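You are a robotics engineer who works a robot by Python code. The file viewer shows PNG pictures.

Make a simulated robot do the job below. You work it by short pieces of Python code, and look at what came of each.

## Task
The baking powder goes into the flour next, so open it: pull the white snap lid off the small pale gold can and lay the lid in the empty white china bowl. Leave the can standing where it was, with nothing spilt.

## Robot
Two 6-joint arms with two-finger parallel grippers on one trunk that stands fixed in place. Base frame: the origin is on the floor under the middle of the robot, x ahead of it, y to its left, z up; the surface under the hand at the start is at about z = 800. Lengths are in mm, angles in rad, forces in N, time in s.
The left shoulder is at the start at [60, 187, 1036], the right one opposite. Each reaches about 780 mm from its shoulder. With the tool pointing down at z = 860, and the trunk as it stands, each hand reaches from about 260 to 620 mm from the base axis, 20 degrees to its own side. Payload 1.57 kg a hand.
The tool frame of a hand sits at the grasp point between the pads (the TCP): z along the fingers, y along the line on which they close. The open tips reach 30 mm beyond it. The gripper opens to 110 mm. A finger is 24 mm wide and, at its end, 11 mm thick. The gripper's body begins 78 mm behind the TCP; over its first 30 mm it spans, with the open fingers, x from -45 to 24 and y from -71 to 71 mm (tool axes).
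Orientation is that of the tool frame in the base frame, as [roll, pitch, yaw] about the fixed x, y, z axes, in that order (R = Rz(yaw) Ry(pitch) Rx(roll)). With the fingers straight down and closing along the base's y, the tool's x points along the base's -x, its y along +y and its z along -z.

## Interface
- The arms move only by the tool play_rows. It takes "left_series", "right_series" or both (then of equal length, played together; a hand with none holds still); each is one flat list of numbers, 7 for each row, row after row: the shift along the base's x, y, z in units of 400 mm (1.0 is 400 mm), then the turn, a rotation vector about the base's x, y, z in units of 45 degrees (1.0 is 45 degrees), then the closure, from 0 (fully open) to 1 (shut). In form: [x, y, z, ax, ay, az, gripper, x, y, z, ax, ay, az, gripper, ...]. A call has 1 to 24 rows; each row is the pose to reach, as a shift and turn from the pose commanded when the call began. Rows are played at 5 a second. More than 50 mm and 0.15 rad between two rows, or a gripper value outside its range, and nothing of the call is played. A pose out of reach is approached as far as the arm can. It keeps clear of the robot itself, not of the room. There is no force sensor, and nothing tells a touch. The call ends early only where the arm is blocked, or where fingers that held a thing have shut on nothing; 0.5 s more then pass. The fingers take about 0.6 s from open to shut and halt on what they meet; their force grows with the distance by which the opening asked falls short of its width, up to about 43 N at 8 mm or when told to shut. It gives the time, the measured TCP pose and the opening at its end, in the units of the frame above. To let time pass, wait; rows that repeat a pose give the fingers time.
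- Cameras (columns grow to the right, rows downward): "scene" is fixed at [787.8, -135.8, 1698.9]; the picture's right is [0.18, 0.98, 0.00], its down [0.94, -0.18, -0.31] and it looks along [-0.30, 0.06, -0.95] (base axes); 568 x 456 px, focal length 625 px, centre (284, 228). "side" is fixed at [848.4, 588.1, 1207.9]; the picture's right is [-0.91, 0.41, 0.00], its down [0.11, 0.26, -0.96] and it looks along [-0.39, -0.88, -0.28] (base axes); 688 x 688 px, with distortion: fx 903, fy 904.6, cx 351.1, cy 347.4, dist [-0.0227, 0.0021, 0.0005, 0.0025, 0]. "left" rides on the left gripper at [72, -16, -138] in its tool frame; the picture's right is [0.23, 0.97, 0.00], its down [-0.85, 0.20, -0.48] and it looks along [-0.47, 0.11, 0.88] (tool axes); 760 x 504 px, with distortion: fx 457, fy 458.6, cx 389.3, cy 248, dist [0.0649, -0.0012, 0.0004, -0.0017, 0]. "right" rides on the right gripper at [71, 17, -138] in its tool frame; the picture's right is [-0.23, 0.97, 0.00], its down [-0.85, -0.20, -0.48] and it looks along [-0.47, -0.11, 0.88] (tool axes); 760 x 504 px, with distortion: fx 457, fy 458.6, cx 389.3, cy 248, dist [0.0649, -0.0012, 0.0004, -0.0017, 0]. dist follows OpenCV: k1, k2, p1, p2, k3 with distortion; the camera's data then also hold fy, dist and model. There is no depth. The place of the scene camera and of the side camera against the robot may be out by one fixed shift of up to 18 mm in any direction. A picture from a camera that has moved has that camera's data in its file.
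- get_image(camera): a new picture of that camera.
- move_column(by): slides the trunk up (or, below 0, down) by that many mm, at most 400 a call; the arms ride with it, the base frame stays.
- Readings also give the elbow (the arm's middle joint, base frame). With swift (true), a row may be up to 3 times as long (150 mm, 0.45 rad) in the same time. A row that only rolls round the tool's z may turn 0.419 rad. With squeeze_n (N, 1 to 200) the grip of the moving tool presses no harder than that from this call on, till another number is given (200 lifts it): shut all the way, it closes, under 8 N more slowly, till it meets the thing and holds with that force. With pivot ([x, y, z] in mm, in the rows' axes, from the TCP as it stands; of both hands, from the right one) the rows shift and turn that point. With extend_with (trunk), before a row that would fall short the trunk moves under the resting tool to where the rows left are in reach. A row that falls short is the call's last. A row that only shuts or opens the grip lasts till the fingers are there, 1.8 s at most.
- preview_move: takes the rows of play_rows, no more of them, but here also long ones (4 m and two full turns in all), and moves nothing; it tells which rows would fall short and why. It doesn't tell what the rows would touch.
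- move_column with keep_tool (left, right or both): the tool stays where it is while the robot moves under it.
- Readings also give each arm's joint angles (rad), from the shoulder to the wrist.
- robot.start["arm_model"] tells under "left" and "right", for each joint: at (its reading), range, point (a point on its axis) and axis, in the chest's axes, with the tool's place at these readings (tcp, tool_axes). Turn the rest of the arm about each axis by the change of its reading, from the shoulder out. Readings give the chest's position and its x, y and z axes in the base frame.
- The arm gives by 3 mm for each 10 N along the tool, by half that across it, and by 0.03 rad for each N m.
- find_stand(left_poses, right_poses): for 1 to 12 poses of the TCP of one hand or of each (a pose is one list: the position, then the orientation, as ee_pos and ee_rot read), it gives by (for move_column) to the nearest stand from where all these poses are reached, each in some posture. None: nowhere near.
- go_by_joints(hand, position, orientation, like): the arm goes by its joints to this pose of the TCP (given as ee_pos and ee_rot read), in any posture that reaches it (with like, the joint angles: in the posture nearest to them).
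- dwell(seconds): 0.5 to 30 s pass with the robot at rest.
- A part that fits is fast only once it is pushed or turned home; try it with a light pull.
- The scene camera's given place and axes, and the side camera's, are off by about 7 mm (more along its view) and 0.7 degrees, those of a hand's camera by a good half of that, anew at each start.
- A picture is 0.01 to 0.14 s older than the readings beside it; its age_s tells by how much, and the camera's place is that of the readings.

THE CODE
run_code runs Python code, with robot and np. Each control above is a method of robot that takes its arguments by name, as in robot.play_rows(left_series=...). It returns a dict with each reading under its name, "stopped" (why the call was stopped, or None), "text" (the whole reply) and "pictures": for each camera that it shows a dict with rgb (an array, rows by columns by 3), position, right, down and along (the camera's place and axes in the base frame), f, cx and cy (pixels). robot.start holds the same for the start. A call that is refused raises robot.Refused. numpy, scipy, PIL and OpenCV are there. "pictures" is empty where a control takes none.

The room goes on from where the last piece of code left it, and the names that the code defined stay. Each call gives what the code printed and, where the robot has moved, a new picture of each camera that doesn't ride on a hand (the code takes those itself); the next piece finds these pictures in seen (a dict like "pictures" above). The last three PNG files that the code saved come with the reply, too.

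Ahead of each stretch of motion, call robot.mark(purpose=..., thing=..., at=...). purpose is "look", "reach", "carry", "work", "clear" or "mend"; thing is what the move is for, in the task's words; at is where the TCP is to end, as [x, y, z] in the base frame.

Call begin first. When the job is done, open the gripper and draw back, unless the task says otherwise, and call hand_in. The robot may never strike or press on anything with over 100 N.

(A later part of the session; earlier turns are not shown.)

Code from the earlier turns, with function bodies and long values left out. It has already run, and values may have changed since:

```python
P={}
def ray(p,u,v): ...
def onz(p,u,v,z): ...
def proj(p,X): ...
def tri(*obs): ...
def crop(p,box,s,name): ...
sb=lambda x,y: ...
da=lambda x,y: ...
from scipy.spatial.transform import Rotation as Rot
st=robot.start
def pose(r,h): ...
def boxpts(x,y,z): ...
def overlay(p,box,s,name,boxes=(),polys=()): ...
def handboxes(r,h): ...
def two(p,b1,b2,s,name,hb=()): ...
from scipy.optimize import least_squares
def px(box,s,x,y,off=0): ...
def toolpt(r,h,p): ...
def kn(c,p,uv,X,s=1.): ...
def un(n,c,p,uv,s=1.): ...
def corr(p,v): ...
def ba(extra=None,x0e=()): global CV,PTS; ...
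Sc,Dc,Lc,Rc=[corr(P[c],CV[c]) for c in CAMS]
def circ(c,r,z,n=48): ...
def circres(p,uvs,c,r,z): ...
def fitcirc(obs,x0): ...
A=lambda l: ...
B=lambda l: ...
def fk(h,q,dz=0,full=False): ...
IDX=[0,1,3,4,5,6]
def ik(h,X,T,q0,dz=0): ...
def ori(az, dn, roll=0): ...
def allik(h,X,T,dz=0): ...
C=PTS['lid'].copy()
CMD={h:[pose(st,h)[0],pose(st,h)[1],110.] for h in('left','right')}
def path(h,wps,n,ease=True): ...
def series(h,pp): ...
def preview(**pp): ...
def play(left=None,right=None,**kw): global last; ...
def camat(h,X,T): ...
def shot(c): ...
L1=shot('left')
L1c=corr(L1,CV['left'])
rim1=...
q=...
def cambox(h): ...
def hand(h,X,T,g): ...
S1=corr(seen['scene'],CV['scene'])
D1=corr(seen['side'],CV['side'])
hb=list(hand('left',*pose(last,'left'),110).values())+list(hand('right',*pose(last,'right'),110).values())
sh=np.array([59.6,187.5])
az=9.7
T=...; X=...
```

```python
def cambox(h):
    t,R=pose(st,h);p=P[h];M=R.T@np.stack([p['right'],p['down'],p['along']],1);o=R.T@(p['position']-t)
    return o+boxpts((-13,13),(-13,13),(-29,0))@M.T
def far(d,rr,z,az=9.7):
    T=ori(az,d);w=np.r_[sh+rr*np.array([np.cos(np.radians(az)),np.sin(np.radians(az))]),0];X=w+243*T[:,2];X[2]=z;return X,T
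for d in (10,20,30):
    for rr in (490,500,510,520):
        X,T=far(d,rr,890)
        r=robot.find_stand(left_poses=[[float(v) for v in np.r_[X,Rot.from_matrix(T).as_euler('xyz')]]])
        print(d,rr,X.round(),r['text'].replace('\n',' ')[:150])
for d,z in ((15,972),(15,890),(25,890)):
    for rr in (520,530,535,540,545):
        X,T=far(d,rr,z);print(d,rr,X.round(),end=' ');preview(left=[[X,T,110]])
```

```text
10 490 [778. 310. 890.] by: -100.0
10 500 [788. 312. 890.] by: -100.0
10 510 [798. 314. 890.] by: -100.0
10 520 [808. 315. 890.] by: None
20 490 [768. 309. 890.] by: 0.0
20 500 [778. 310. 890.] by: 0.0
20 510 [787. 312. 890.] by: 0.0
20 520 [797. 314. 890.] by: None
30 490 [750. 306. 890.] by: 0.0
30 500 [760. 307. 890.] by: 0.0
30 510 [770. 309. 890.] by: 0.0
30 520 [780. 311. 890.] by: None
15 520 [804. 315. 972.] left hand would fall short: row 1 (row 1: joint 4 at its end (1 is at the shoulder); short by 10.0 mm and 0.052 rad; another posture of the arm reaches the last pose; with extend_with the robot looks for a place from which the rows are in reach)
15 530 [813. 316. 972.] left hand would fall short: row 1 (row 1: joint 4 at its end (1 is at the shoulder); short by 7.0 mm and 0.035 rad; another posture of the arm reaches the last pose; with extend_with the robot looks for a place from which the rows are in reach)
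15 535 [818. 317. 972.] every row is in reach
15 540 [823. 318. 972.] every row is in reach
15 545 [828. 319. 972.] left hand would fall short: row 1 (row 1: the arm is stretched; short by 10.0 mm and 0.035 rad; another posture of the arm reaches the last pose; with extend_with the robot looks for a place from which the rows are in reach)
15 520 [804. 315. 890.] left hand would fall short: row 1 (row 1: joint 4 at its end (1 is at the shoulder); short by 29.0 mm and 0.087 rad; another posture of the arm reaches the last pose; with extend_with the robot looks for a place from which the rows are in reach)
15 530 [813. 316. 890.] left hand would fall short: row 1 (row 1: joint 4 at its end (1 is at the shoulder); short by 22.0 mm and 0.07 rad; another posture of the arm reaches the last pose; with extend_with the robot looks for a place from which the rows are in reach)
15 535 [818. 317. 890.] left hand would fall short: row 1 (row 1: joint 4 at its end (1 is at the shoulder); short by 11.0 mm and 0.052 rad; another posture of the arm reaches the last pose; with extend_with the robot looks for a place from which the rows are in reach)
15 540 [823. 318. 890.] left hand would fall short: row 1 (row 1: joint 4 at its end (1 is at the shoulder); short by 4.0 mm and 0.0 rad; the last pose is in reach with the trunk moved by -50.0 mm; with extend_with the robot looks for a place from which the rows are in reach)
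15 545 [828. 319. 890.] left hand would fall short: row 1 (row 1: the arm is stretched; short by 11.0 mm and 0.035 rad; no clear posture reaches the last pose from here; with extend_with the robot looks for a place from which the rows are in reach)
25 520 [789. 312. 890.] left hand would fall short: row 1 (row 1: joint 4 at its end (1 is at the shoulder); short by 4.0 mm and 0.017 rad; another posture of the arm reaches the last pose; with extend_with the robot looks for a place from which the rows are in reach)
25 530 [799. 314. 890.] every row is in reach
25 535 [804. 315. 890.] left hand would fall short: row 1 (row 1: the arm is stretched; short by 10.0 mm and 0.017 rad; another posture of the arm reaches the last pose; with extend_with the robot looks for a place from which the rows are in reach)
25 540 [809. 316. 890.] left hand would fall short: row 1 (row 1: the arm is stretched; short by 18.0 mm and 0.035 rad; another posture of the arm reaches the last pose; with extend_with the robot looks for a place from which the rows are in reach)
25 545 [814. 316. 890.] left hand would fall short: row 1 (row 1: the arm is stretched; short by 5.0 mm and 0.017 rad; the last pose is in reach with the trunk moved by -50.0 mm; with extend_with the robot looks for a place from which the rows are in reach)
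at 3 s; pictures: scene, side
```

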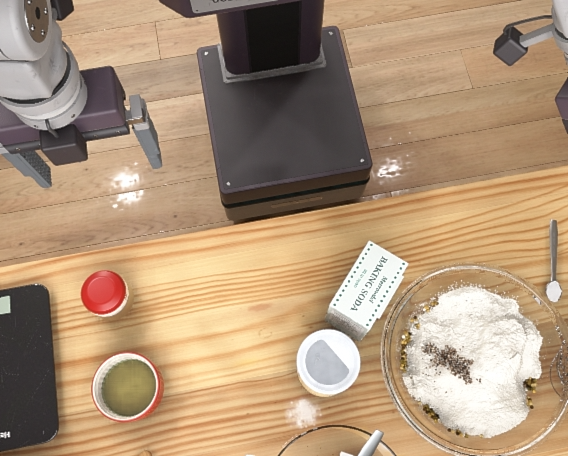

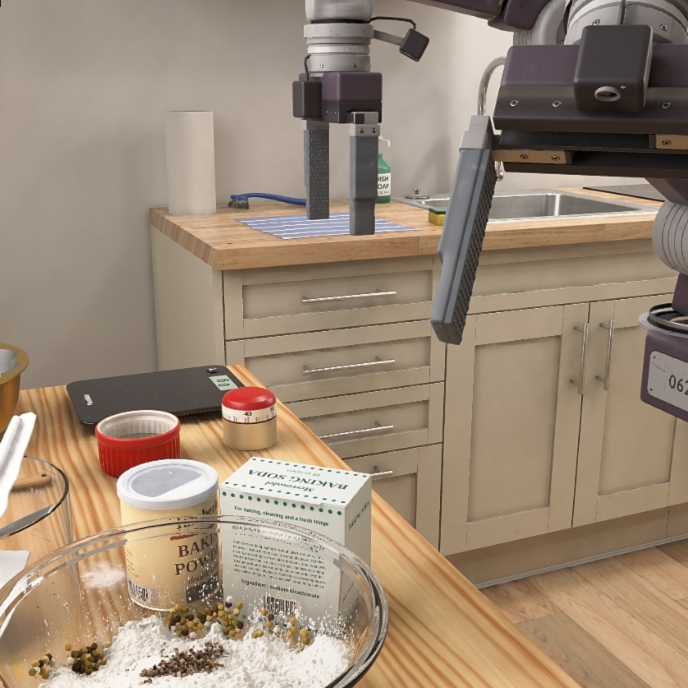

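```python
from scipy.optimize import nnls
def cdist_(A,B):
    o=A.mean(0);A=A-o;B=B-o;W=1e4
    M=np.vstack([np.hstack([A.T,-B.T]),np.r_[np.ones(len(A)),np.zeros(len(B))]*W,np.r_[np.zeros(len(A)),np.ones(len(B))]*W])
    return nnls(M,np.array([0,0,0,W,W]),maxiter=2000)[1]
def cyl(c,r,z0,z1,r0=None): return np.vstack([circ(c,r0 or r,z0,32)[:-1],circ(c,r,z1,32)[:-1]])
def obstacles():
    bx=np.array([PTS[f'box{i}'] for i in range(4)]);b0=bx.copy();b0[:,2]=800
    return {'box':np.vstack([bx,b0]),'flour':cyl((754.4,115.3),123,800,898,85),'jug':cyl((888.5,-92.8),90,800,903),'jughandle':boxpts((812,900),(-70,-20),(880,920)),'ramekin':cyl((702,-335.5),46,800,848),'timer':cyl((571,-350),32,800,863),'table':boxpts((490,1200),(-600,900),(750,802)),'can':cyl(C,38,800,C[2]-8),'lid':cyl(C,40,C[2]-8,C[2])}
OB=obstacles()
def clear(Hd,O,lim=25):
    out=[]
    for k,A in Hd.items():
        for n,B in O.items():
            if np.linalg.norm(np.maximum(0,np.maximum(A.min(0)-B.max(0),B.min(0)-A.max(0))))>lim:continue
            d=cdist_(A,B)
            if d<lim:out.append((round(d,1),k,n))
    return sorted(out)
def rgr(az,dn,z=848): T=ori(az,dn);return np.r_[C[:2],z]-T@[0,0,18],T
def lgr(az,dn): T=ori(az,dn);return np.r_[C[:2],C[2]-4]-T@[5,0,21],T
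for az,dn in[(50,20),(52,20),(54,20),(52,16)]:
    X,T=rgr(az,dn);print('R',az,dn,X.round(),clear(hand('right',X,T,85),OB),ik('right',X,T,[.1,1.3,0,.9,1.6,.9,-2],-55))
XR,TR=rgr(52,20)
for az,dn in[(-30,28),(-30,32),(-34,26),(-34,30),(-36,33),(-40,30)]:
    X,T=lgr(az,dn);print('L',az,dn,X.round(),clear(hand('left',X,T,78),{k:v for k,v in OB.items() if k not in('can','lid')},16),'\n   ',clear(hand('left',X,T,94),hand('right',XR,TR,75),32),ik('left',X,T,[-.2,1.1,0,.9,1,.4,-1],-55))
```

```text
R 50 20 [714. -83. 854.] [(1.1, 'fin+', 'box'), (4.5, 'tip+', 'box'), (4.6, 'tip+', 'can'), (4.6, 'tip-', 'can'), (6.3, 'fin+', 'can'), (6.3, 'fin-', 'can'), (12.6, 'cam', 'table'), (20.6, 'fin+', 'lid'), (20.6, 'fin-', 'lid'), (22.7, 'tip-', 'jug'), (24.3, 'tip-', 'lid'), (24.4, 'tip+', 'lid')] (array([ 0.13811801,  1.24397477,  0.        ,  0.87885102,  1.53367793,  0.92178656, -2.00907229]), np.float64(2.754376263564396e-13))
R 52 20 [715. -83. 854.] [(1.7, 'fin+', 'box'), (4.1, 'tip+', 'box'), (4.6, 'tip+', 'can'), (4.6, 'tip-', 'can'), (6.3, 'fin+', 'can'), (6.4, 'fin-', 'can'), (12.6, 'cam', 'table'), (20.6, 'fin+', 'lid'), (20.6, 'fin-', 'lid'), (22.0, 'tip-', 'jug'), (24.4, 'tip+', 'lid'), (24.4, 'tip-', 'lid')] (array([ 0.14661156,  1.28683079,  0.        ,  0.78426701,  1.47615176,  0.96265765, -1.94833172]), np.float64(3.5594010578133307e-13))
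R 54 20 [715. -84. 854.] [(2.3, 'fin+', 'box'), (3.8, 'tip+', 'box'), (4.5, 'tip+', 'can'), (4.5, 'tip-', 'can'), (6.4, 'fin+', 'can'), (6.5, 'fin-', 'can'), (12.6, 'cam', 'table'), (20.5, 'fin+', 'lid'), (20.5, 'fin-', 'lid'), (21.5, 'tip-', 'jug'), (24.4, 'tip+', 'lid'), (24.4, 'tip-', 'lid')] (array([ 0.15437218,  1.34069636,  0.        ,  0.66629508,  1.41783964,  1.00838289, -1.87767478]), np.float64(3.875823776787064e-12))
R 52 16 [714. -84. 853.] [(0.0, 'cam', 'table'), (1.8, 'fin+', 'box'), (4.2, 'tip+', 'box'), (4.6, 'tip+', 'can'), (4.6, 'tip-', 'can'), (6.7, 'fin-', 'can'), (6.8, 'fin+', 'can'), (22.3, 'tip-', 'jug'), (22.7, 'fin+', 'lid'), (22.7, 'fin-', 'lid')] (array([ 0.15607323,  1.31385963,  0.        ,  0.79836953,  1.5758951 ,  0.99777501, -2.04097565]), np.float64(1.4418845662223956e-13))
L -30 28 [711. -62. 908.] [(3.7, 'fin+', 'flour'), (4.2, 'fin+', 'box'), (9.6, 'cam', 'box'), (10.3, 'tip+', 'flour'), (11.4, 'palm', 'box')] 
    [(12.3, 'fin-', 'blk'), (14.1, 'fin-', 'palm'), (19.0, 'fin-', 'fin+'), (20.6, 'tip-', 'blk'), (21.9, 'tip-', 'palm'), (22.0, 'tip-', 'fin-'), (27.0, 'tip-', 'fin+')] (array([-0.29635881,  0.95493399,  0.        ,  1.13899205,  1.68623056,  0.20151779, -1.79657992]), np.float64(6.468991790771361e-13))
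L -30 32 [712. -62. 909.] [(4.5, 'fin+', 'flour'), (6.4, 'fin+', 'box'), (10.2, 'cam', 'box'), (10.4, 'tip+', 'flour')] 
    [(12.3, 'fin-', 'blk'), (14.9, 'fin-', 'palm'), (20.7, 'tip-', 'blk'), (21.6, 'fin-', 'fin+'), (21.6, 'tip-', 'fin-'), (21.9, 'tip-', 'palm'), (27.9, 'tip-', 'fin+')] (array([-0.30060808,  0.97035017,  0.        ,  1.04098243,  0.97655234,  0.22822805, -1.08374173]), np.float64(1.4109130894506909e-12))
L -34 26 [711. -61. 907.] [(2.3, 'fin+', 'flour'), (7.5, 'fin+', 'box'), (7.9, 'cam', 'box'), (8.0, 'palm', 'box'), (10.5, 'tip+', 'flour'), (13.6, 'fin-', 'box')] 
    [(14.1, 'fin-', 'blk'), (16.3, 'fin-', 'palm'), (16.5, 'fin-', 'fin+'), (21.0, 'tip-', 'blk'), (22.8, 'tip-', 'palm'), (23.1, 'tip-', 'fin+'), (25.5, 'tip-', 'fin-')] (array([-0.26181779,  0.97036431,  0.        ,  1.14160626,  1.77976862,  0.30365805, -1.93913872]), np.float64(2.694644458466884e-12))
L -34 30 [712. -61. 908.] [(3.9, 'fin+', 'flour'), (7.4, 'cam', 'box'), (8.9, 'fin+', 'box'), (10.5, 'tip+', 'flour'), (14.8, 'palm', 'box'), (15.4, 'fin-', 'box')] 
    [(14.1, 'fin-', 'blk'), (16.7, 'fin-', 'palm'), (18.9, 'fin-', 'fin+'), (20.9, 'tip-', 'blk'), (22.8, 'tip-', 'palm'), (24.1, 'tip-', 'fin+'), (25.0, 'tip-', 'fin-')] (array([-0.26766074,  0.98002144,  0.        ,  1.05345882,  1.28563024,  0.29289347, -1.44082456]), np.float64(3.6434938297353436e-13))
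L -36 33 [713. -61. 909.] [(5.0, 'fin+', 'flour'), (6.8, 'cam', 'box'), (10.9, 'tip+', 'flour'), (12.4, 'fin+', 'box'), (15.3, 'fin-', 'box')] 
    [(14.9, 'fin-', 'blk'), (18.0, 'fin-', 'palm'), (19.7, 'fin-', 'fin+'), (21.0, 'tip-', 'blk'), (23.4, 'tip-', 'fin+'), (23.4, 'tip-', 'palm'), (26.0, 'tip-', 'fin-')] (array([-0.25810948,  1.01013604,  0.        ,  0.94343851,  0.95819497,  0.37987237, -1.13114398]), np.float64(4.798609138365788e-13))
L -40 30 [713. -60. 908.] [(4.2, 'fin+', 'flour'), (7.5, 'cam', 'box'), (9.2, 'fin-', 'box'), (11.3, 'tip+', 'flour'), (14.8, 'palm', 'box'), (14.9, 'fin+', 'box')] 
    [(16.2, 'fin-', 'blk'), (16.6, 'fin-', 'fin+'), (19.7, 'fin-', 'palm'), (19.8, 'tip-', 'fin+'), (21.8, 'tip-', 'blk'), (23.5, 'tip-', 'palm'), (29.9, 'tip-', 'fin-')] (array([-0.22406208,  1.02439481,  0.        ,  0.96158627,  1.21536957,  0.43524277, -1.4332242 ]), np.float64(2.1314028740683624e-13))
at 3 s; pictures: none, as the robot has not moved
```

```python
def rgr(az,dn,z=850): T=ori(az,dn);return np.r_[C[:2],z]-T@[0,0,19],T
XR,TR=rgr(54,22)
hd=np.array([np.cos(np.radians(54)),np.sin(np.radians(54)),0])
XRpre=XR-65*hd+[0,0,18]
sv={h:[CMD[h][0].copy(),CMD[h][1],CMD[h][2]] for h in CMD}
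for h in CMD:CMD[h][0]=CMD[h][0]-[0,0,55]
def check(h,pp,q,dz,O=None,lim=25):
    for x,t,g in pp:
        q,e=ik(h,x,t,q,dz);print(x.round(),round(g),q[IDX].round(2),round(e,1),clear(hand(h,x,t,g),O or OB,lim)[:4])
    return q
pr=path('right',[(XRpre,TR,84)],15);check('right',pr,last['right_joint angles'],-55)
XLm,TLm=np.array([665,165,1025.]),ori(22,40)
pl=path('left',[(XLm,TLm,110)],15);check('left',pl[2::3],last['left_joint angles'],-55)
q=proj(camat('left',XLm,TLm),circ((884,329),84,870));print(q.min(0),q.max(0))
CMD=sv
```

```text
[ 491. -282. 1026.] 109 [ 0.23  0.62  0.78  0.02  1.71 -0.25] 0.0 []
[ 502. -273. 1017.] 108 [ 0.23  0.58  0.9   0.07  1.59 -0.3 ] 0.0 []
[ 516. -262. 1005.] 106 [ 0.24  0.54  1.02  0.14  1.44 -0.38] 0.0 []
[ 531. -251.  993.] 104 [ 0.24  0.52  1.12  0.22  1.3  -0.48] 0.0 []
[ 545. -240.  982.] 102 [ 0.25  0.52  1.2   0.31  1.18 -0.59] 0.0 []
[ 559. -229.  970.] 100 [ 0.25  0.53  1.27  0.42  1.07 -0.73] 0.0 []
[ 574. -217.  959.] 98 [ 0.26  0.55  1.33  0.54  0.98 -0.9 ] 0.0 []
[ 588. -206.  947.] 96 [ 0.27  0.58  1.36  0.68  0.92 -1.08] 0.0 []
[ 602. -195.  935.] 94 [ 0.27  0.63  1.38  0.84  0.88 -1.28] 0.0 []
[ 616. -184.  924.] 92 [ 0.28  0.7   1.37  0.99  0.87 -1.47] 0.0 []
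[ 631. -173.  912.] 90 [ 0.28  0.77  1.34  1.13  0.89 -1.66] 0.0 []
[ 645. -161.  901.] 88 [ 0.28  0.87  1.28  1.25  0.93 -1.81] 0.0 []
[ 659. -150.  889.] 86 [ 0.27  0.97  1.19  1.34  0.99 -1.94] 0.0 []
[ 671. -141.  880.] 85 [ 0.27  1.07  1.08  1.39  1.04 -2.  ] 0.0 []
[ 676. -137.  875.] 84 [ 0.27  1.13  1.01  1.41  1.07 -2.03] 0.0 [(24.4, 'tip+', 'box')]
[ 603.  245. 1049.] 110 [-0.11  0.52  1.11 -0.6   1.06  1.01] 0.0 []
[ 619.  223. 1043.] 110 [-0.15  0.53  1.14 -0.62  0.97  1.01] 0.0 []
[ 636.  202. 1036.] 110 [-0.17  0.55  1.15 -0.65  0.88  1.  ] 0.0 []
[ 653.  181. 1030.] 110 [-0.2   0.58  1.16 -0.68  0.79  0.98] 0.0 []
[ 665.  165. 1025.] 110 [-0.21  0.6   1.16 -0.7   0.73  0.97] 0.0 []
[364.31278954 111.25110728] [537.56925313 188.37354999]
at 3 s; pictures: none, as the robot has not moved
```

```python
fl=lambda X:[round(float(v),1) for v in X]
XLm,TLm=np.array([668,140,1020.]),ori(16,39)
q=proj(camat('left',XLm,TLm),circ((884,329),84,870));print(q.min(0),q.max(0))
robot.mark(purpose='reach',thing='small pale gold can',at=fl(XRpre))
r=robot.move_column(by=-55);print(r['left_ee_pos'],r['right_ee_pos'],r['chest position'],r['stopped'])
for h in CMD:CMD[h][0]=CMD[h][0]-[0,0,55]
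play(right=path('right',[(XRpre,TR,84)],14),left=path('left',[(XLm,TLm,100)],14))
r2=last;L2=shot('left');R2=shot('right')
crop(L2,(0,0,760,504),2,'a.png');crop(R2,(0,0,760,504),2,'b.png')
```

```text
[416.55080769 123.64000038] [596.06324497 195.49689931]
[589.8, 260.8, 1053.2] [484.5, -286.8, 1030.5] [1.2, -0.9, 978.6] None
clock: 8.1
left_ee_pos: [667.1, 138.3, 1019.2]
left_ee_rot: [3.136, 0.893, -2.865]
left_finger_gap: 100.7
left_joint angles: [-0.234, 0.572, 0.0, 1.246, -0.721, 0.623, 0.958]
left_elbow: [240.5, 145.1, 1203.7]
right_ee_pos: [674.3, -135.2, 876.3]
right_ee_rot: [3.127, 1.189, -2.216]
right_finger_gap: 85.4
right_joint angles: [0.265, 1.108, 0.0, 1.047, 1.422, 1.068, -2.042]
right_elbow: [320.4, -257.5, 1079.7]
left joints allow a turn about the tool's z of: [3.84, -2.094]
right joints allow a turn about the tool's z of: [5.061, -0.873]
trunk travel left (down, up): [-509.0, 481.0]
chest position: [1.7, -1.1, 978.6]
chest axes: [[1.0, 0.0, -0.0022], [0.0, 1.0, 0.0005], [0.0022, -0.0005, 1.0]]
left err [-0.9 -1.7 -0.8] [ 0.24 -0.1   0.1 ]
right err [-2.1  1.6  1.2] [ 0.29  0.18 -0.19]
at 8 s; pictures: scene, side, a.png, b.png
```

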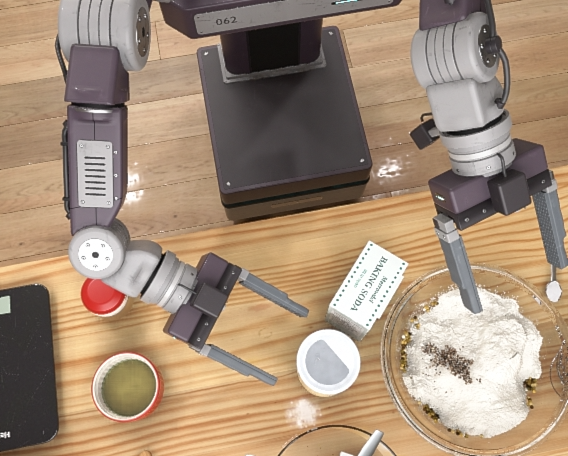

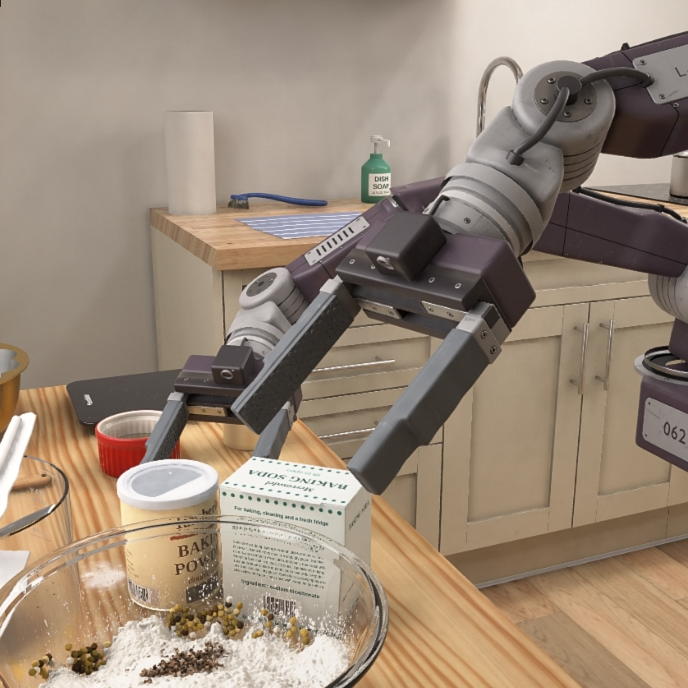

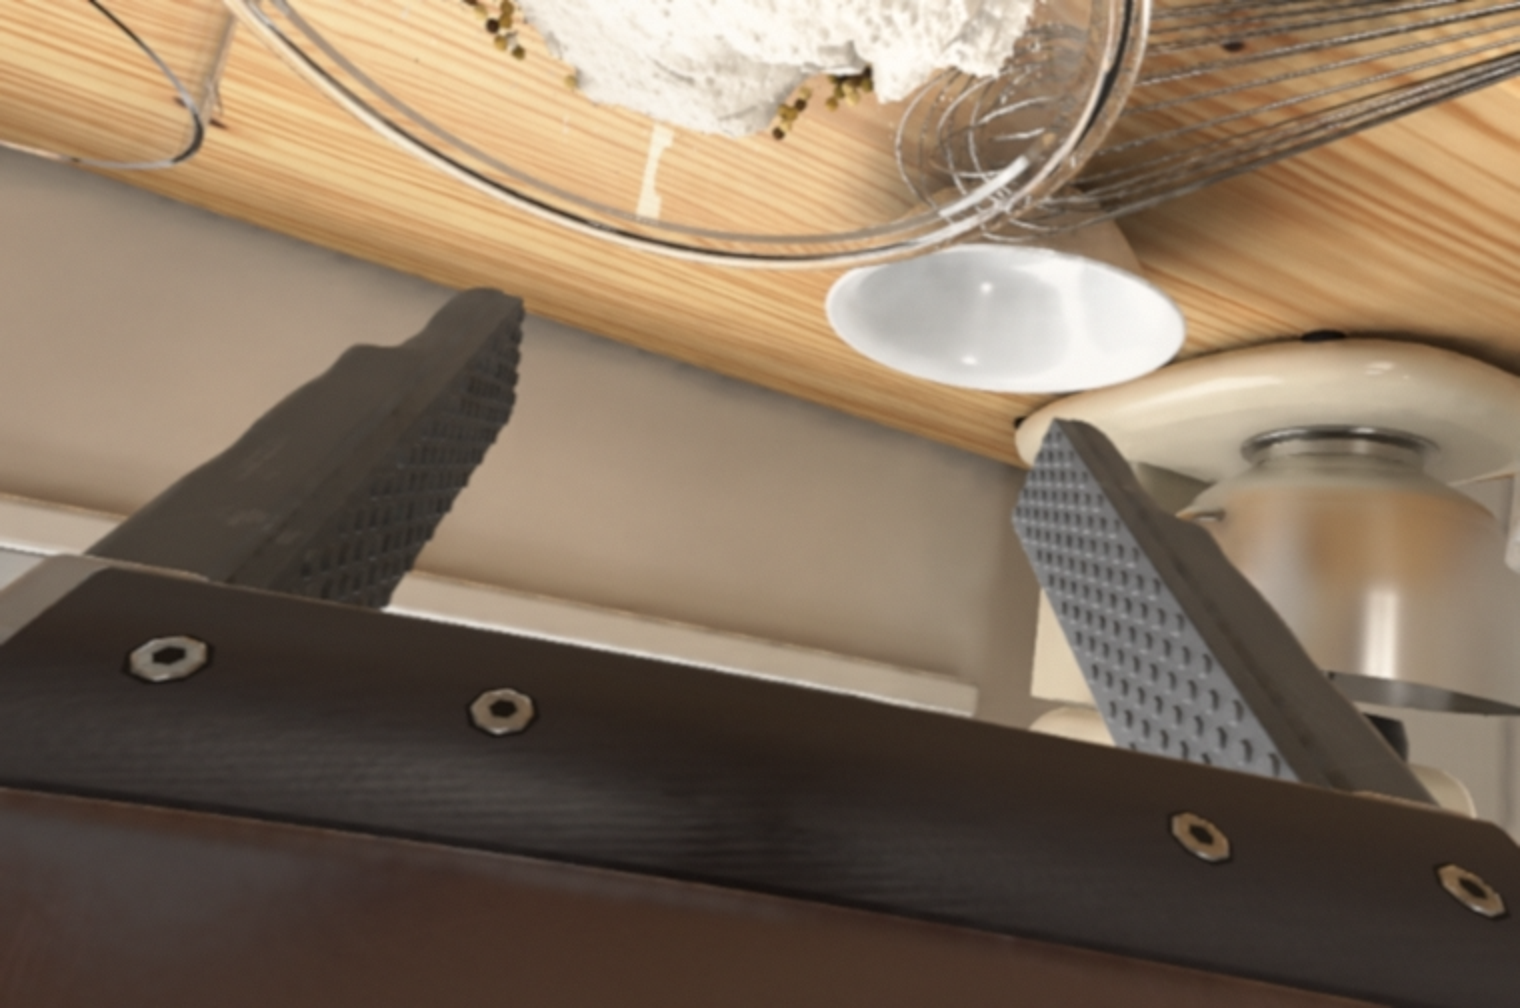

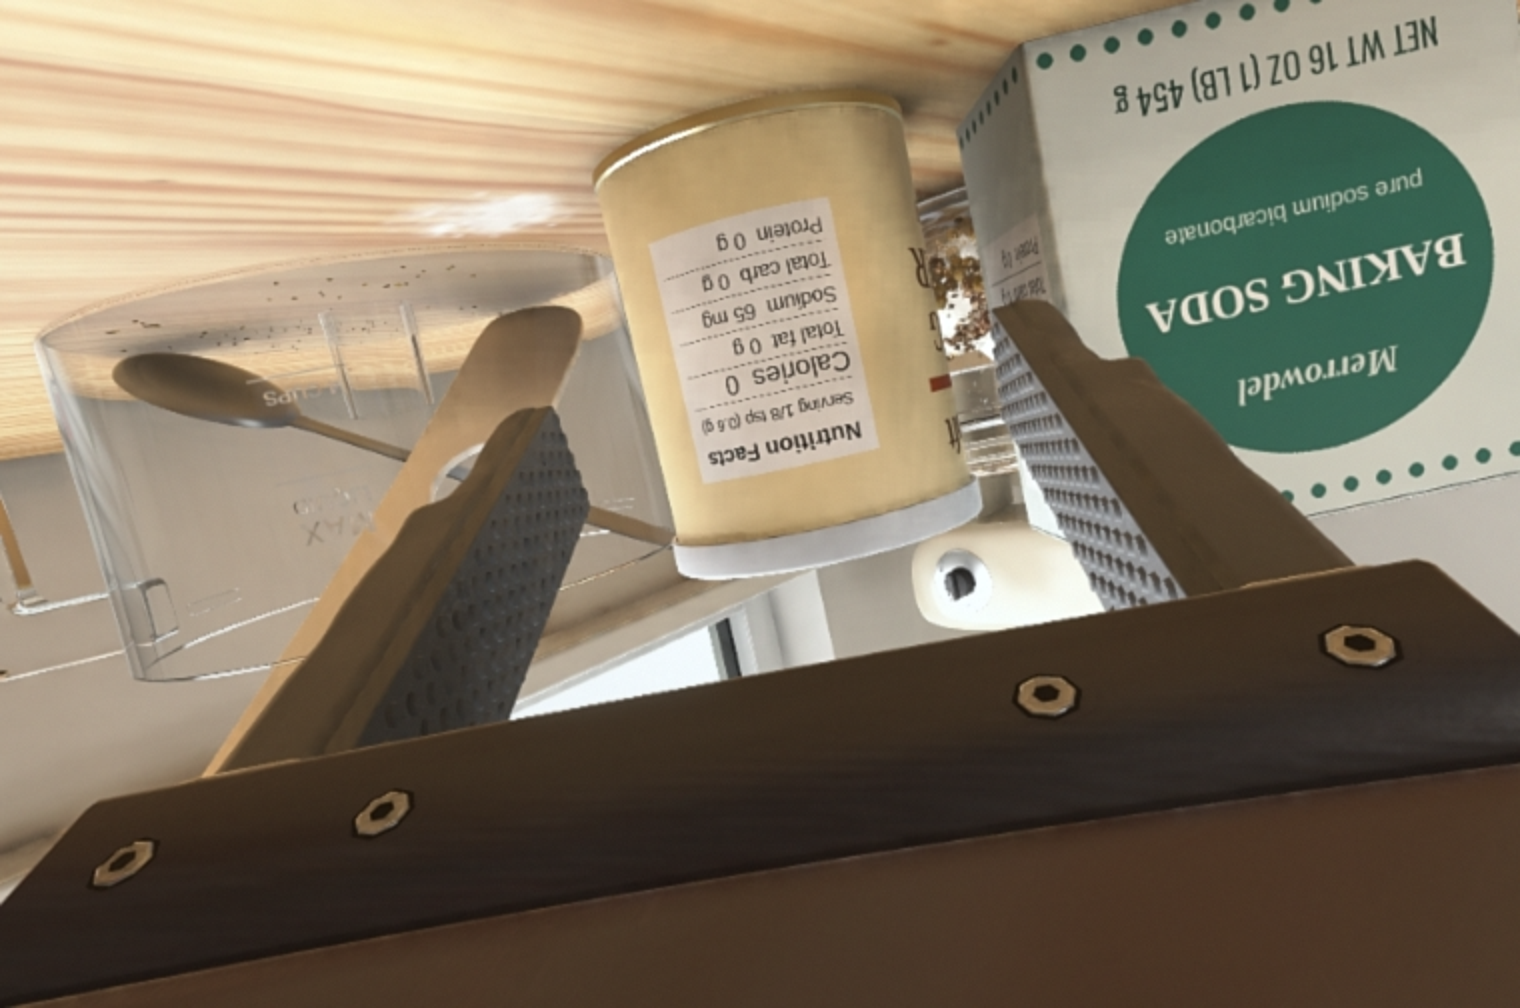

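```python
S2,D2=seen['scene'],seen['side']
L2c,R2c,S2c,D2c=corr(L2,CV['left']),corr(R2,CV['right']),corr(S2,CV['scene']),corr(D2,CV['side'])
rim2=[px((0,0),2,*q) for q in [(826,305),(845,272),(905,251),(980,243),(1070,251),(1150,283),(1187,330),(1160,368),(1090,389),(1020,392),(930,377),(860,346)]]
print(fitcirc([(L1c,rim1),(L2c,rim2)],[884,329,84,870]))
rr=robot.get_image(camera='scene');print({k:v for k,v in rr.items() if k not in('pictures','text')})
hb=[v for h in('left','right') for k,v in hand(h,*pose(r2,h),r2[h+'_finger_gap']).items() if 'tip' in k]
bx=OB['box'];pol=[circ(C,40,C[2]),circ(C,40,C[2]-8),circ(C,38,801),bx[[0,1,2,3,0,4,7,3,7,6,2]]]
overlay(R2c,(240,0,600,320),4,'a.png',hb[2:],pol)
overlay(S2c,(220,260,500,420),6,'b.png',hb,pol[:1])
overlay(D2c,(100,370,420,530),5,'c.png',hb,pol[:1])
```

```text
(array([890.5, 331.4,  85.6, 865.2]), np.float64(1.6))
{'stopped': None, 'taken': ''}
at 8 s; pictures: a.png, b.png, c.png
```

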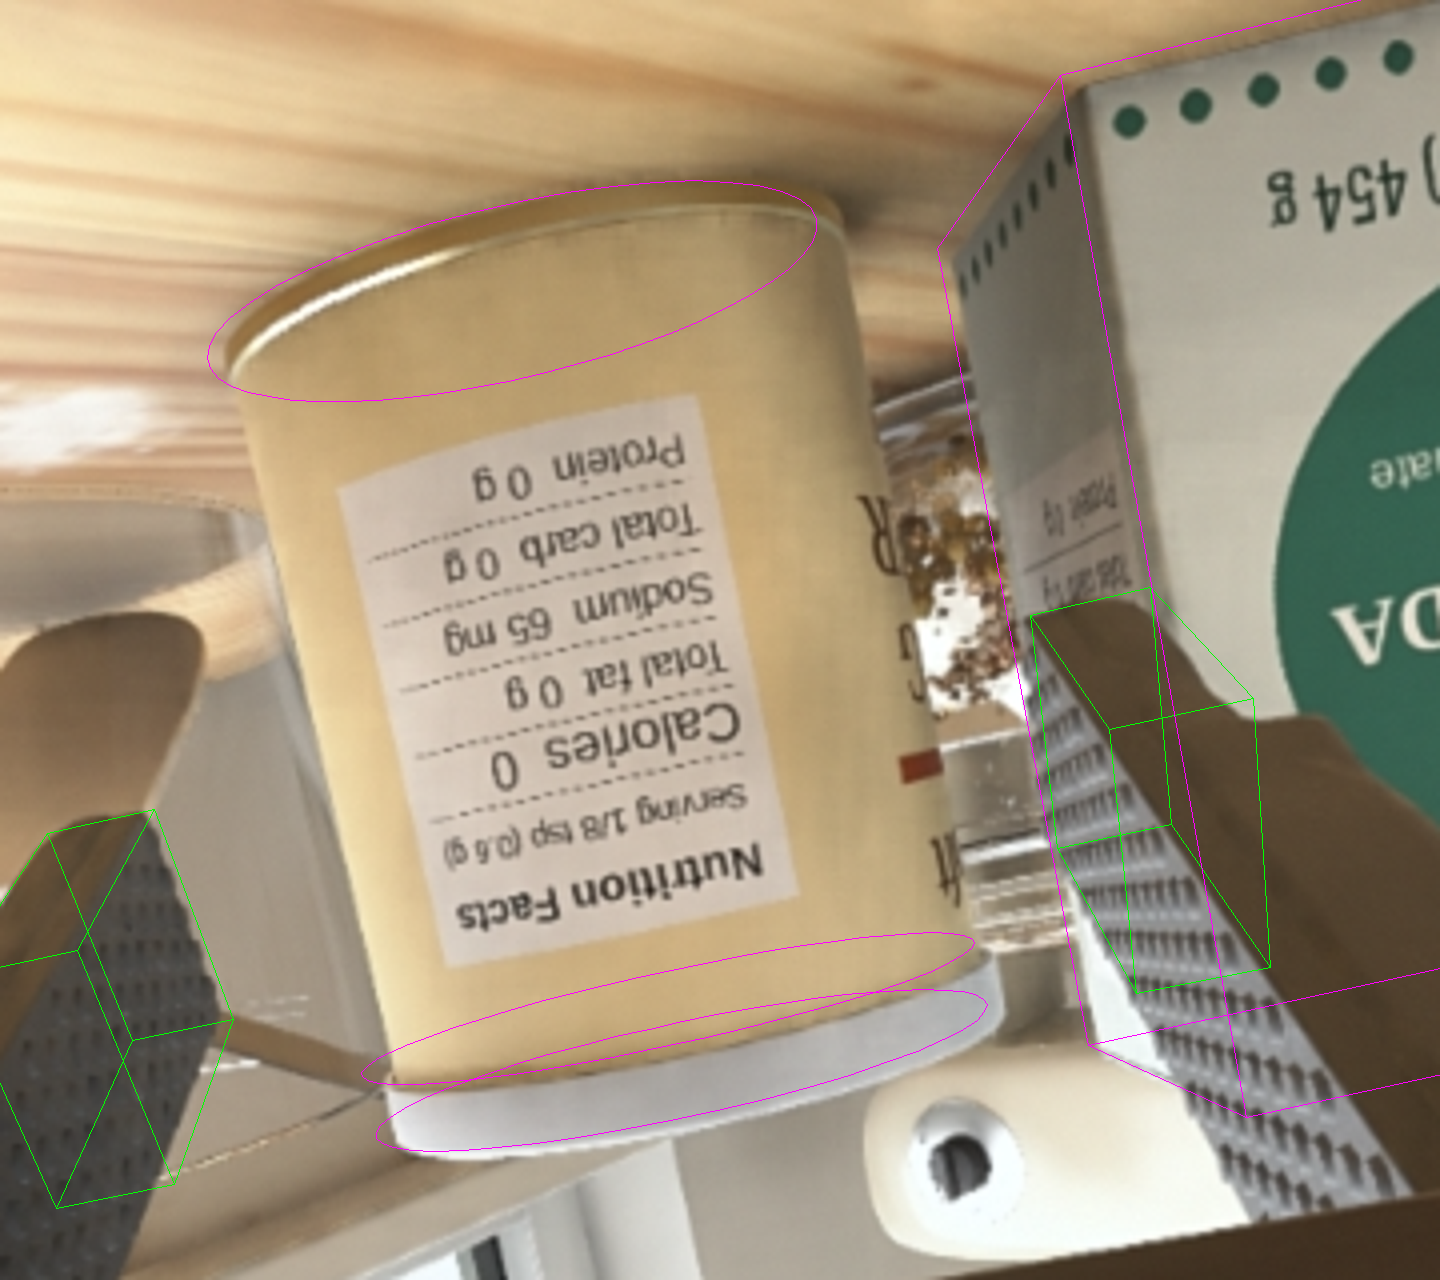

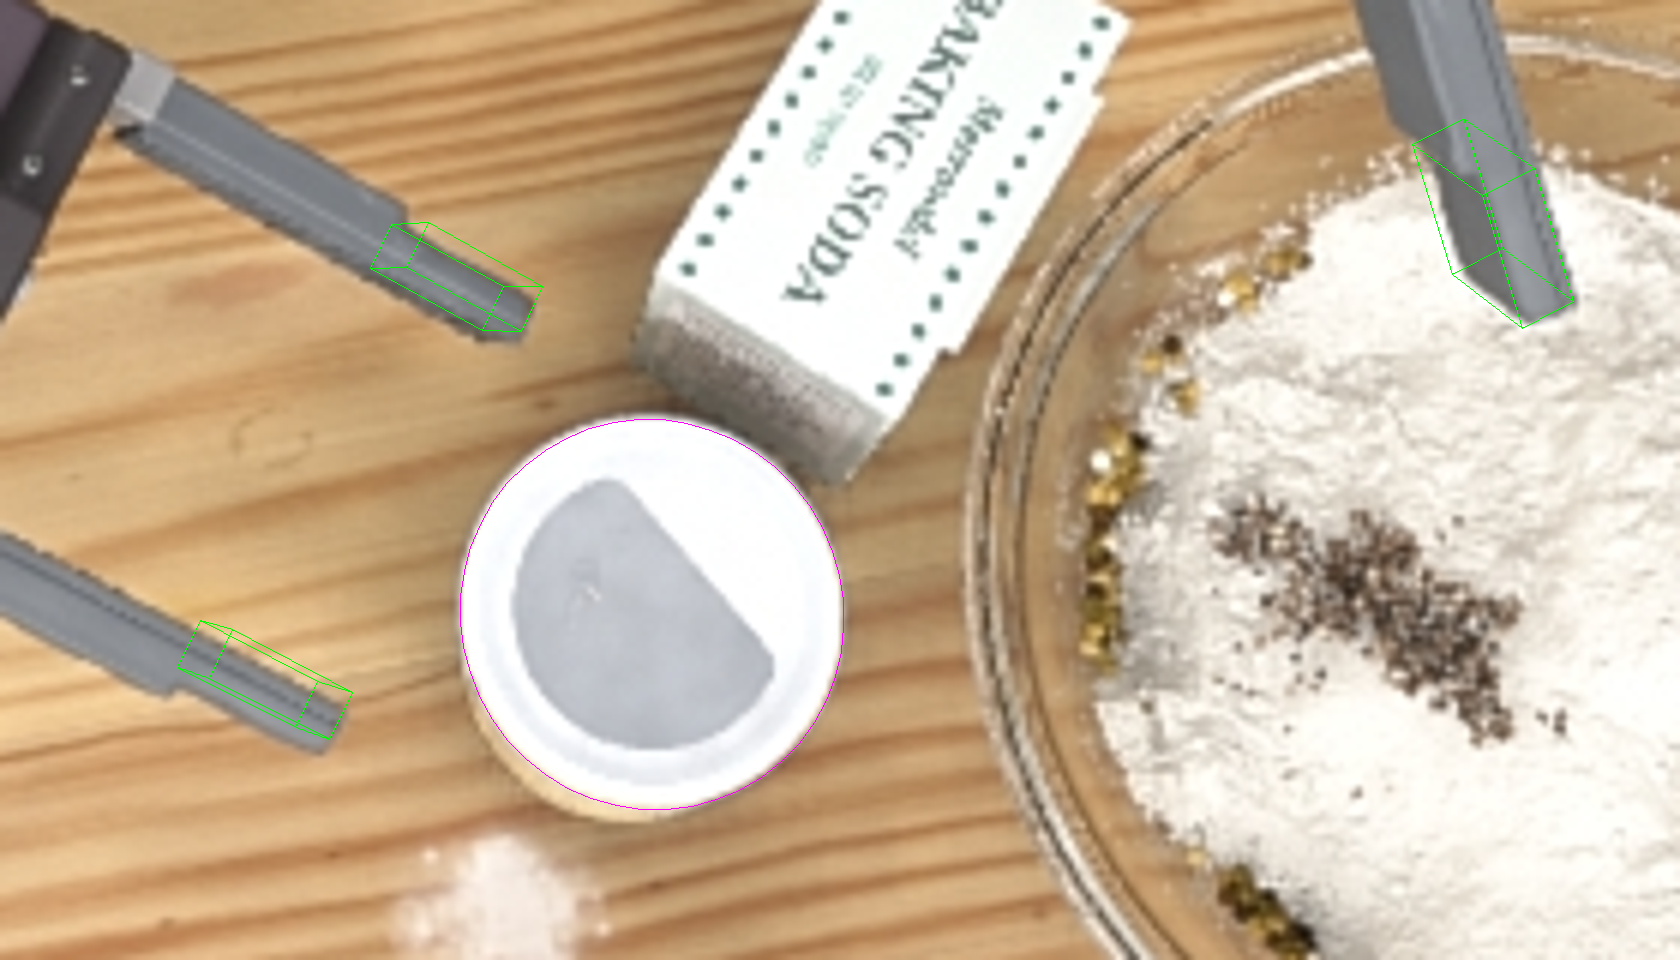

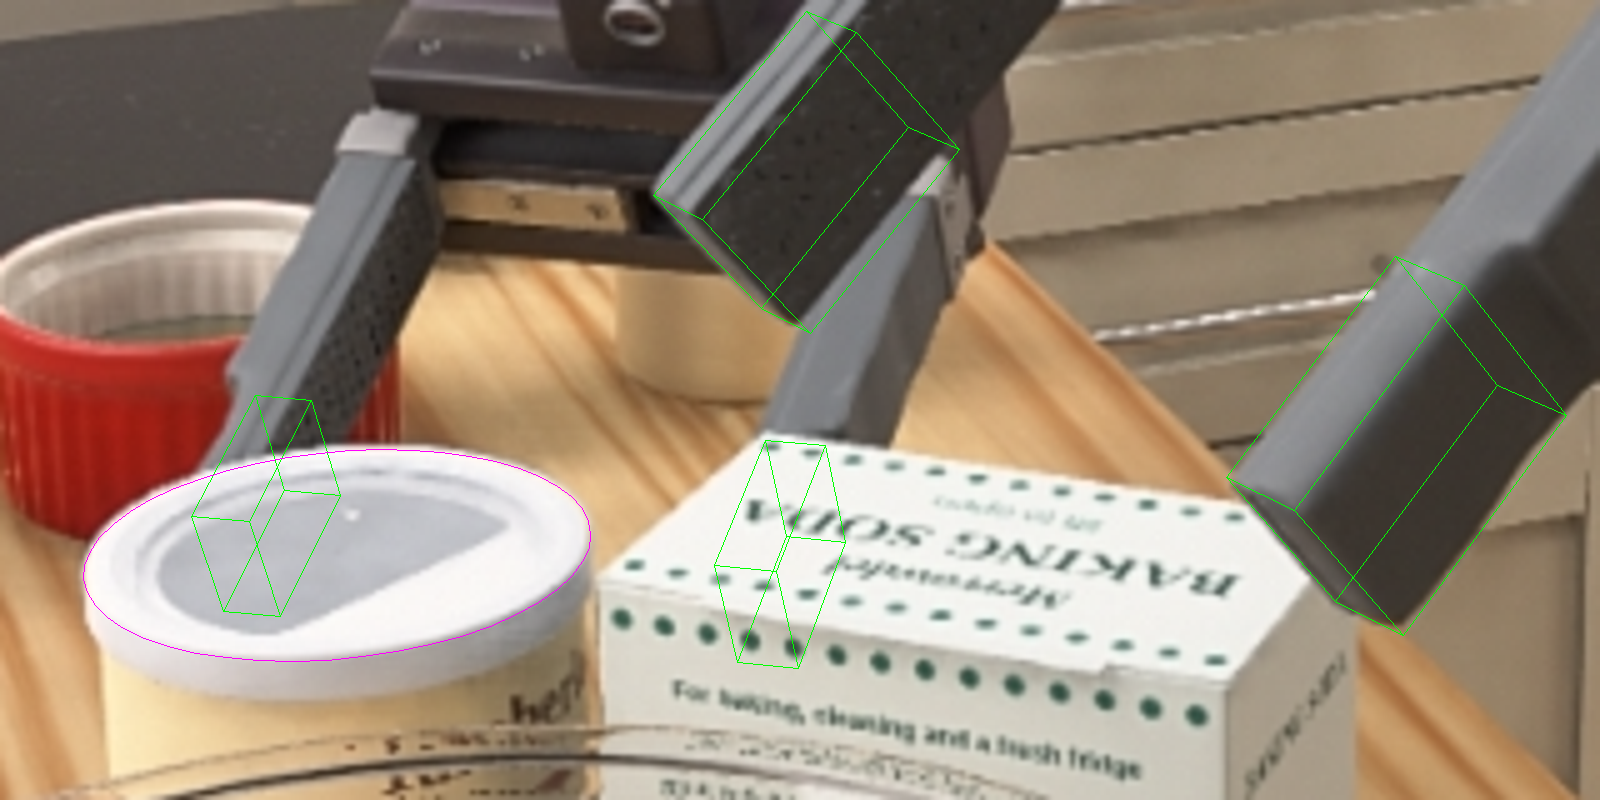

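```python
pr=path('right',[(XR,TR,84)],6);pr+=[[XR,TR,84]]
preview(right=pr)
robot.mark(purpose='reach',thing='small pale gold can',at=fl(XR))
play(right=pr[:-1])
R3=shot('right');r3=last
overlay(corr(R3,CV['right']),(0,0,760,504),2,'a.png',[],pol)
S3=shot('scene');crop(S3,(240,270,420,430),6,'b.png')
```

```text
every row is in reach
clock: 9.8
left_ee_pos: [667.0, 138.5, 1019.2]
left_ee_rot: [3.138, 0.893, -2.865]
left_finger_gap: 100.7
left_joint angles: [-0.234, 0.572, 0.0, 1.248, -0.721, 0.623, 0.958]
left_elbow: [240.5, 145.1, 1203.7]
right_ee_pos: [714.0, -83.4, 856.8]
right_ee_rot: [3.141, 1.188, -2.196]
right_finger_gap: 85.4
right_joint angles: [0.148, 1.293, 0.0, 0.723, 1.389, 0.991, -1.869]
right_elbow: [340.7, -230.0, 1029.4]
right joints allow a turn about the tool's z of: [4.887, -1.047]
trunk travel left (down, up): [-509.0, 481.0]
chest position: [1.4, -0.9, 980.9]
chest axes: [[1.0, 0.0, -0.0023], [0.0, 1.0, 0.0004], [0.0023, -0.0004, 1.0]]
right err [-0.6  0.8 -0.3] [ 0.06 -0.03  0.21]
at 10 s; pictures: scene, side, a.png, b.png
```

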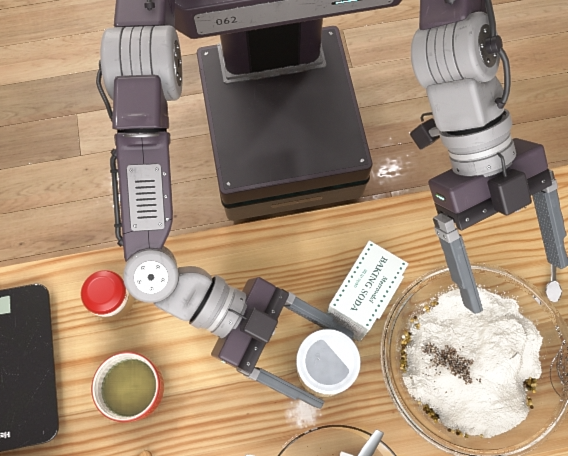

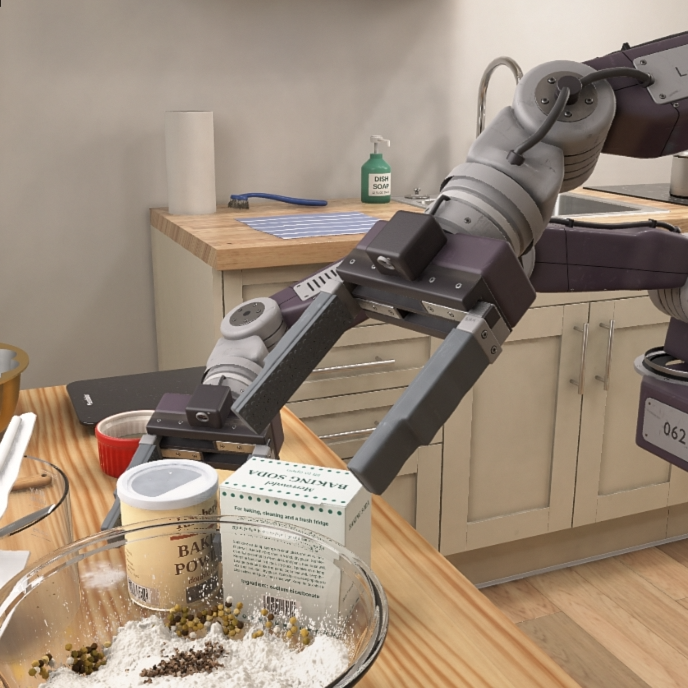

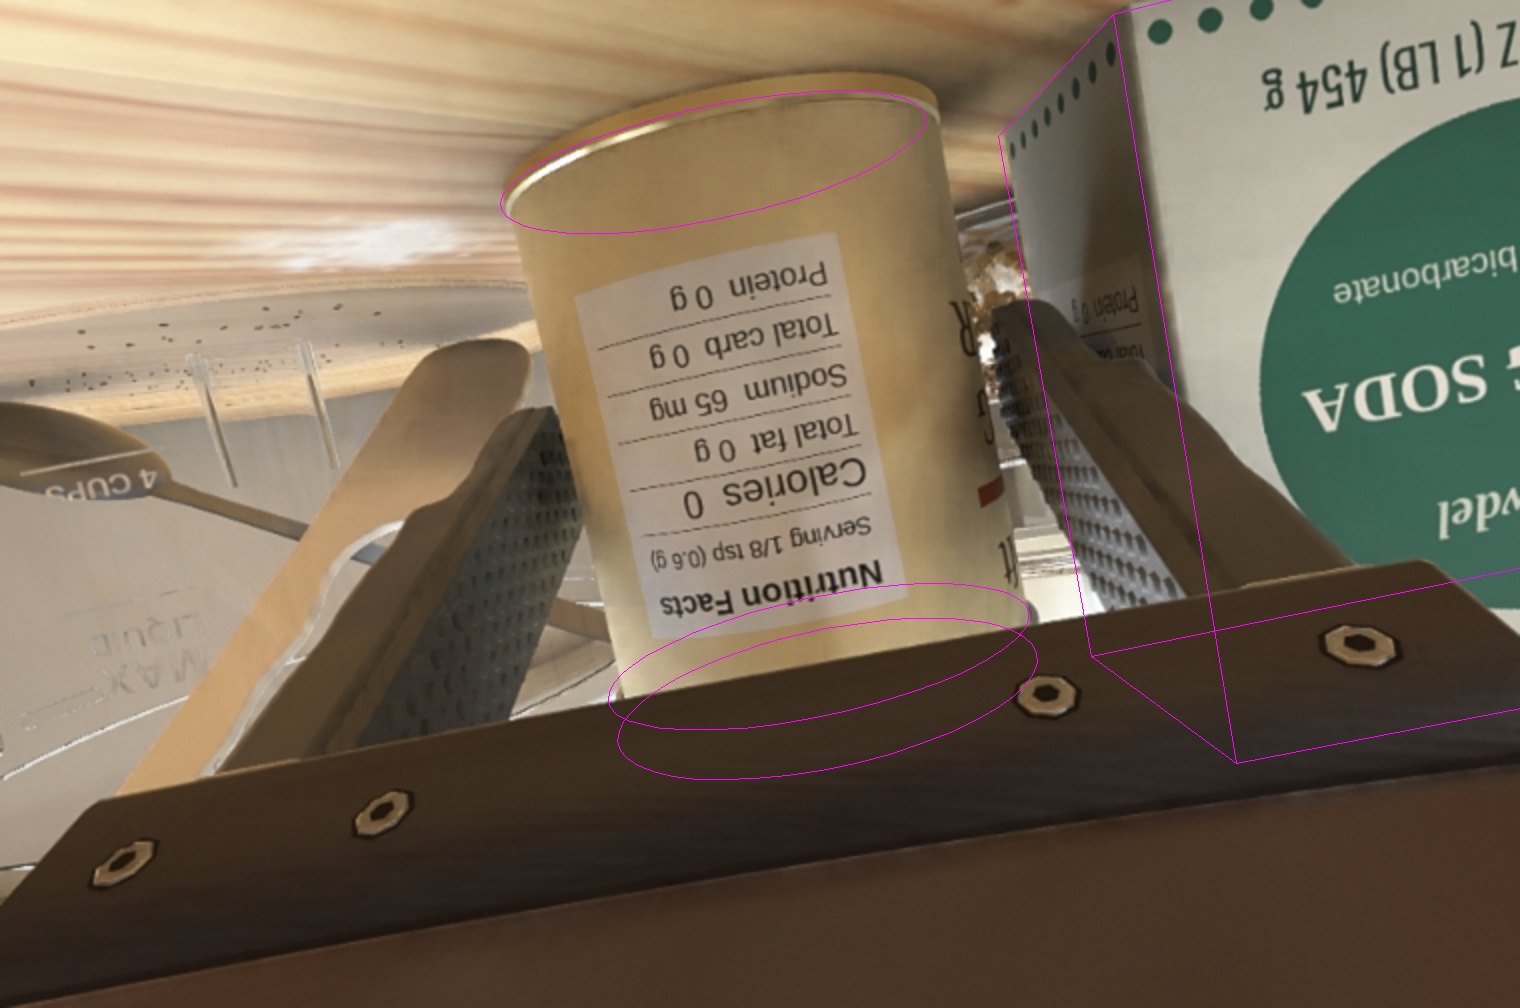

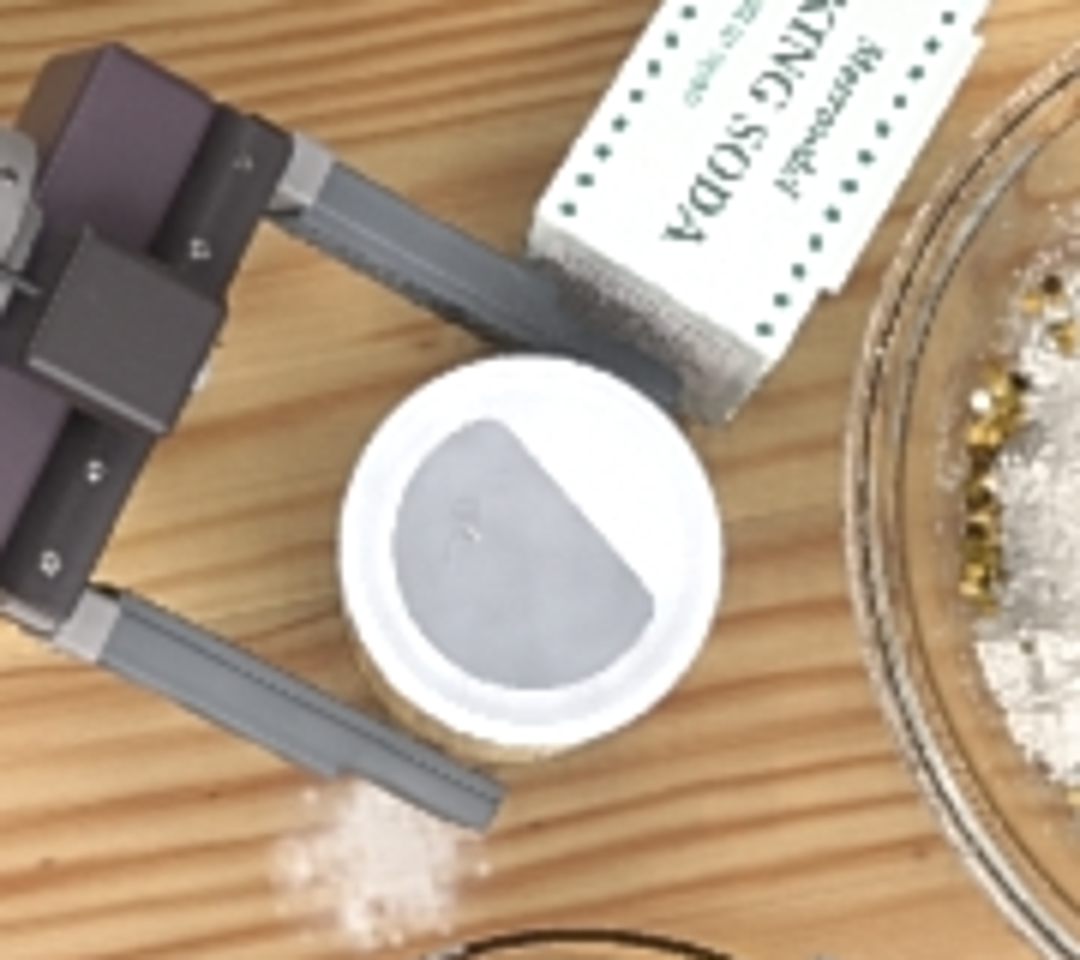

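```python
play(right=[[XR,TR,0]],squeeze_n=35)
r4=last
f2=[px((0,0),2,*q) for q in [(224,0),(330,108),(480,197),(620,248),(770,269),(1095,172),(1140,75),(1151,10)]]
fS=[px((220,260),6,*q) for q in [(965,560),(985,385),(1050,245),(1010,770),(1110,955)]]+B([(830,175),(1150,320)])
fD=[da(*q) for q in [(0,423),(250,362),(520,338),(760,370),(1010,458),(1140,590),(1195,740)]]
f0=[(190,297),(230,270),(290,254),(350,272),(395,310),(411,343)]
fb=fitcirc([(Dc,fD),(Sc,fS),(L2c,f2),(Lc,f0)],[754,115,122,897]);print(fb)
fb=fb[0]
overlay(Dc,(0,480,420,688),3.5,'a.png',polys=[circ(fb,fb[2],fb[3],120)])
overlay(Lc,(160,230,440,360),5,'b.png',polys=[circ(fb,fb[2],fb[3],120)])
```

```text
clock: 10.9
left_ee_pos: [667.3, 138.6, 1019.0]
left_ee_rot: [3.138, 0.893, -2.865]
left_finger_gap: 100.7
left_joint angles: [-0.234, 0.572, 0.0, 1.246, -0.721, 0.623, 0.958]
left_elbow: [240.5, 145.1, 1203.7]
right_ee_pos: [713.7, -83.5, 856.7]
right_ee_rot: [3.138, 1.189, -2.202]
right_finger_gap: 74.8
right_joint angles: [0.148, 1.292, 0.0, 0.726, 1.391, 0.993, -1.871]
right_elbow: [340.7, -230.0, 1029.4]
right joints allow a turn about the tool's z of: [4.887, -1.047]
trunk travel left (down, up): [-509.0, 481.0]
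chest position: [1.5, -0.8, 980.9]
chest axes: [[1.0, 0.0, -0.0024], [0.0, 1.0, 0.0003], [0.0024, -0.0003, 1.0]]
right err [-0.9  0.7 -0.4] [ 0.15 -0.01  0.03]
(array([755.3, 117.2, 123.7, 896.3]), np.float64(5.3))
at 11 s; pictures: scene, side, a.png, b.png
```

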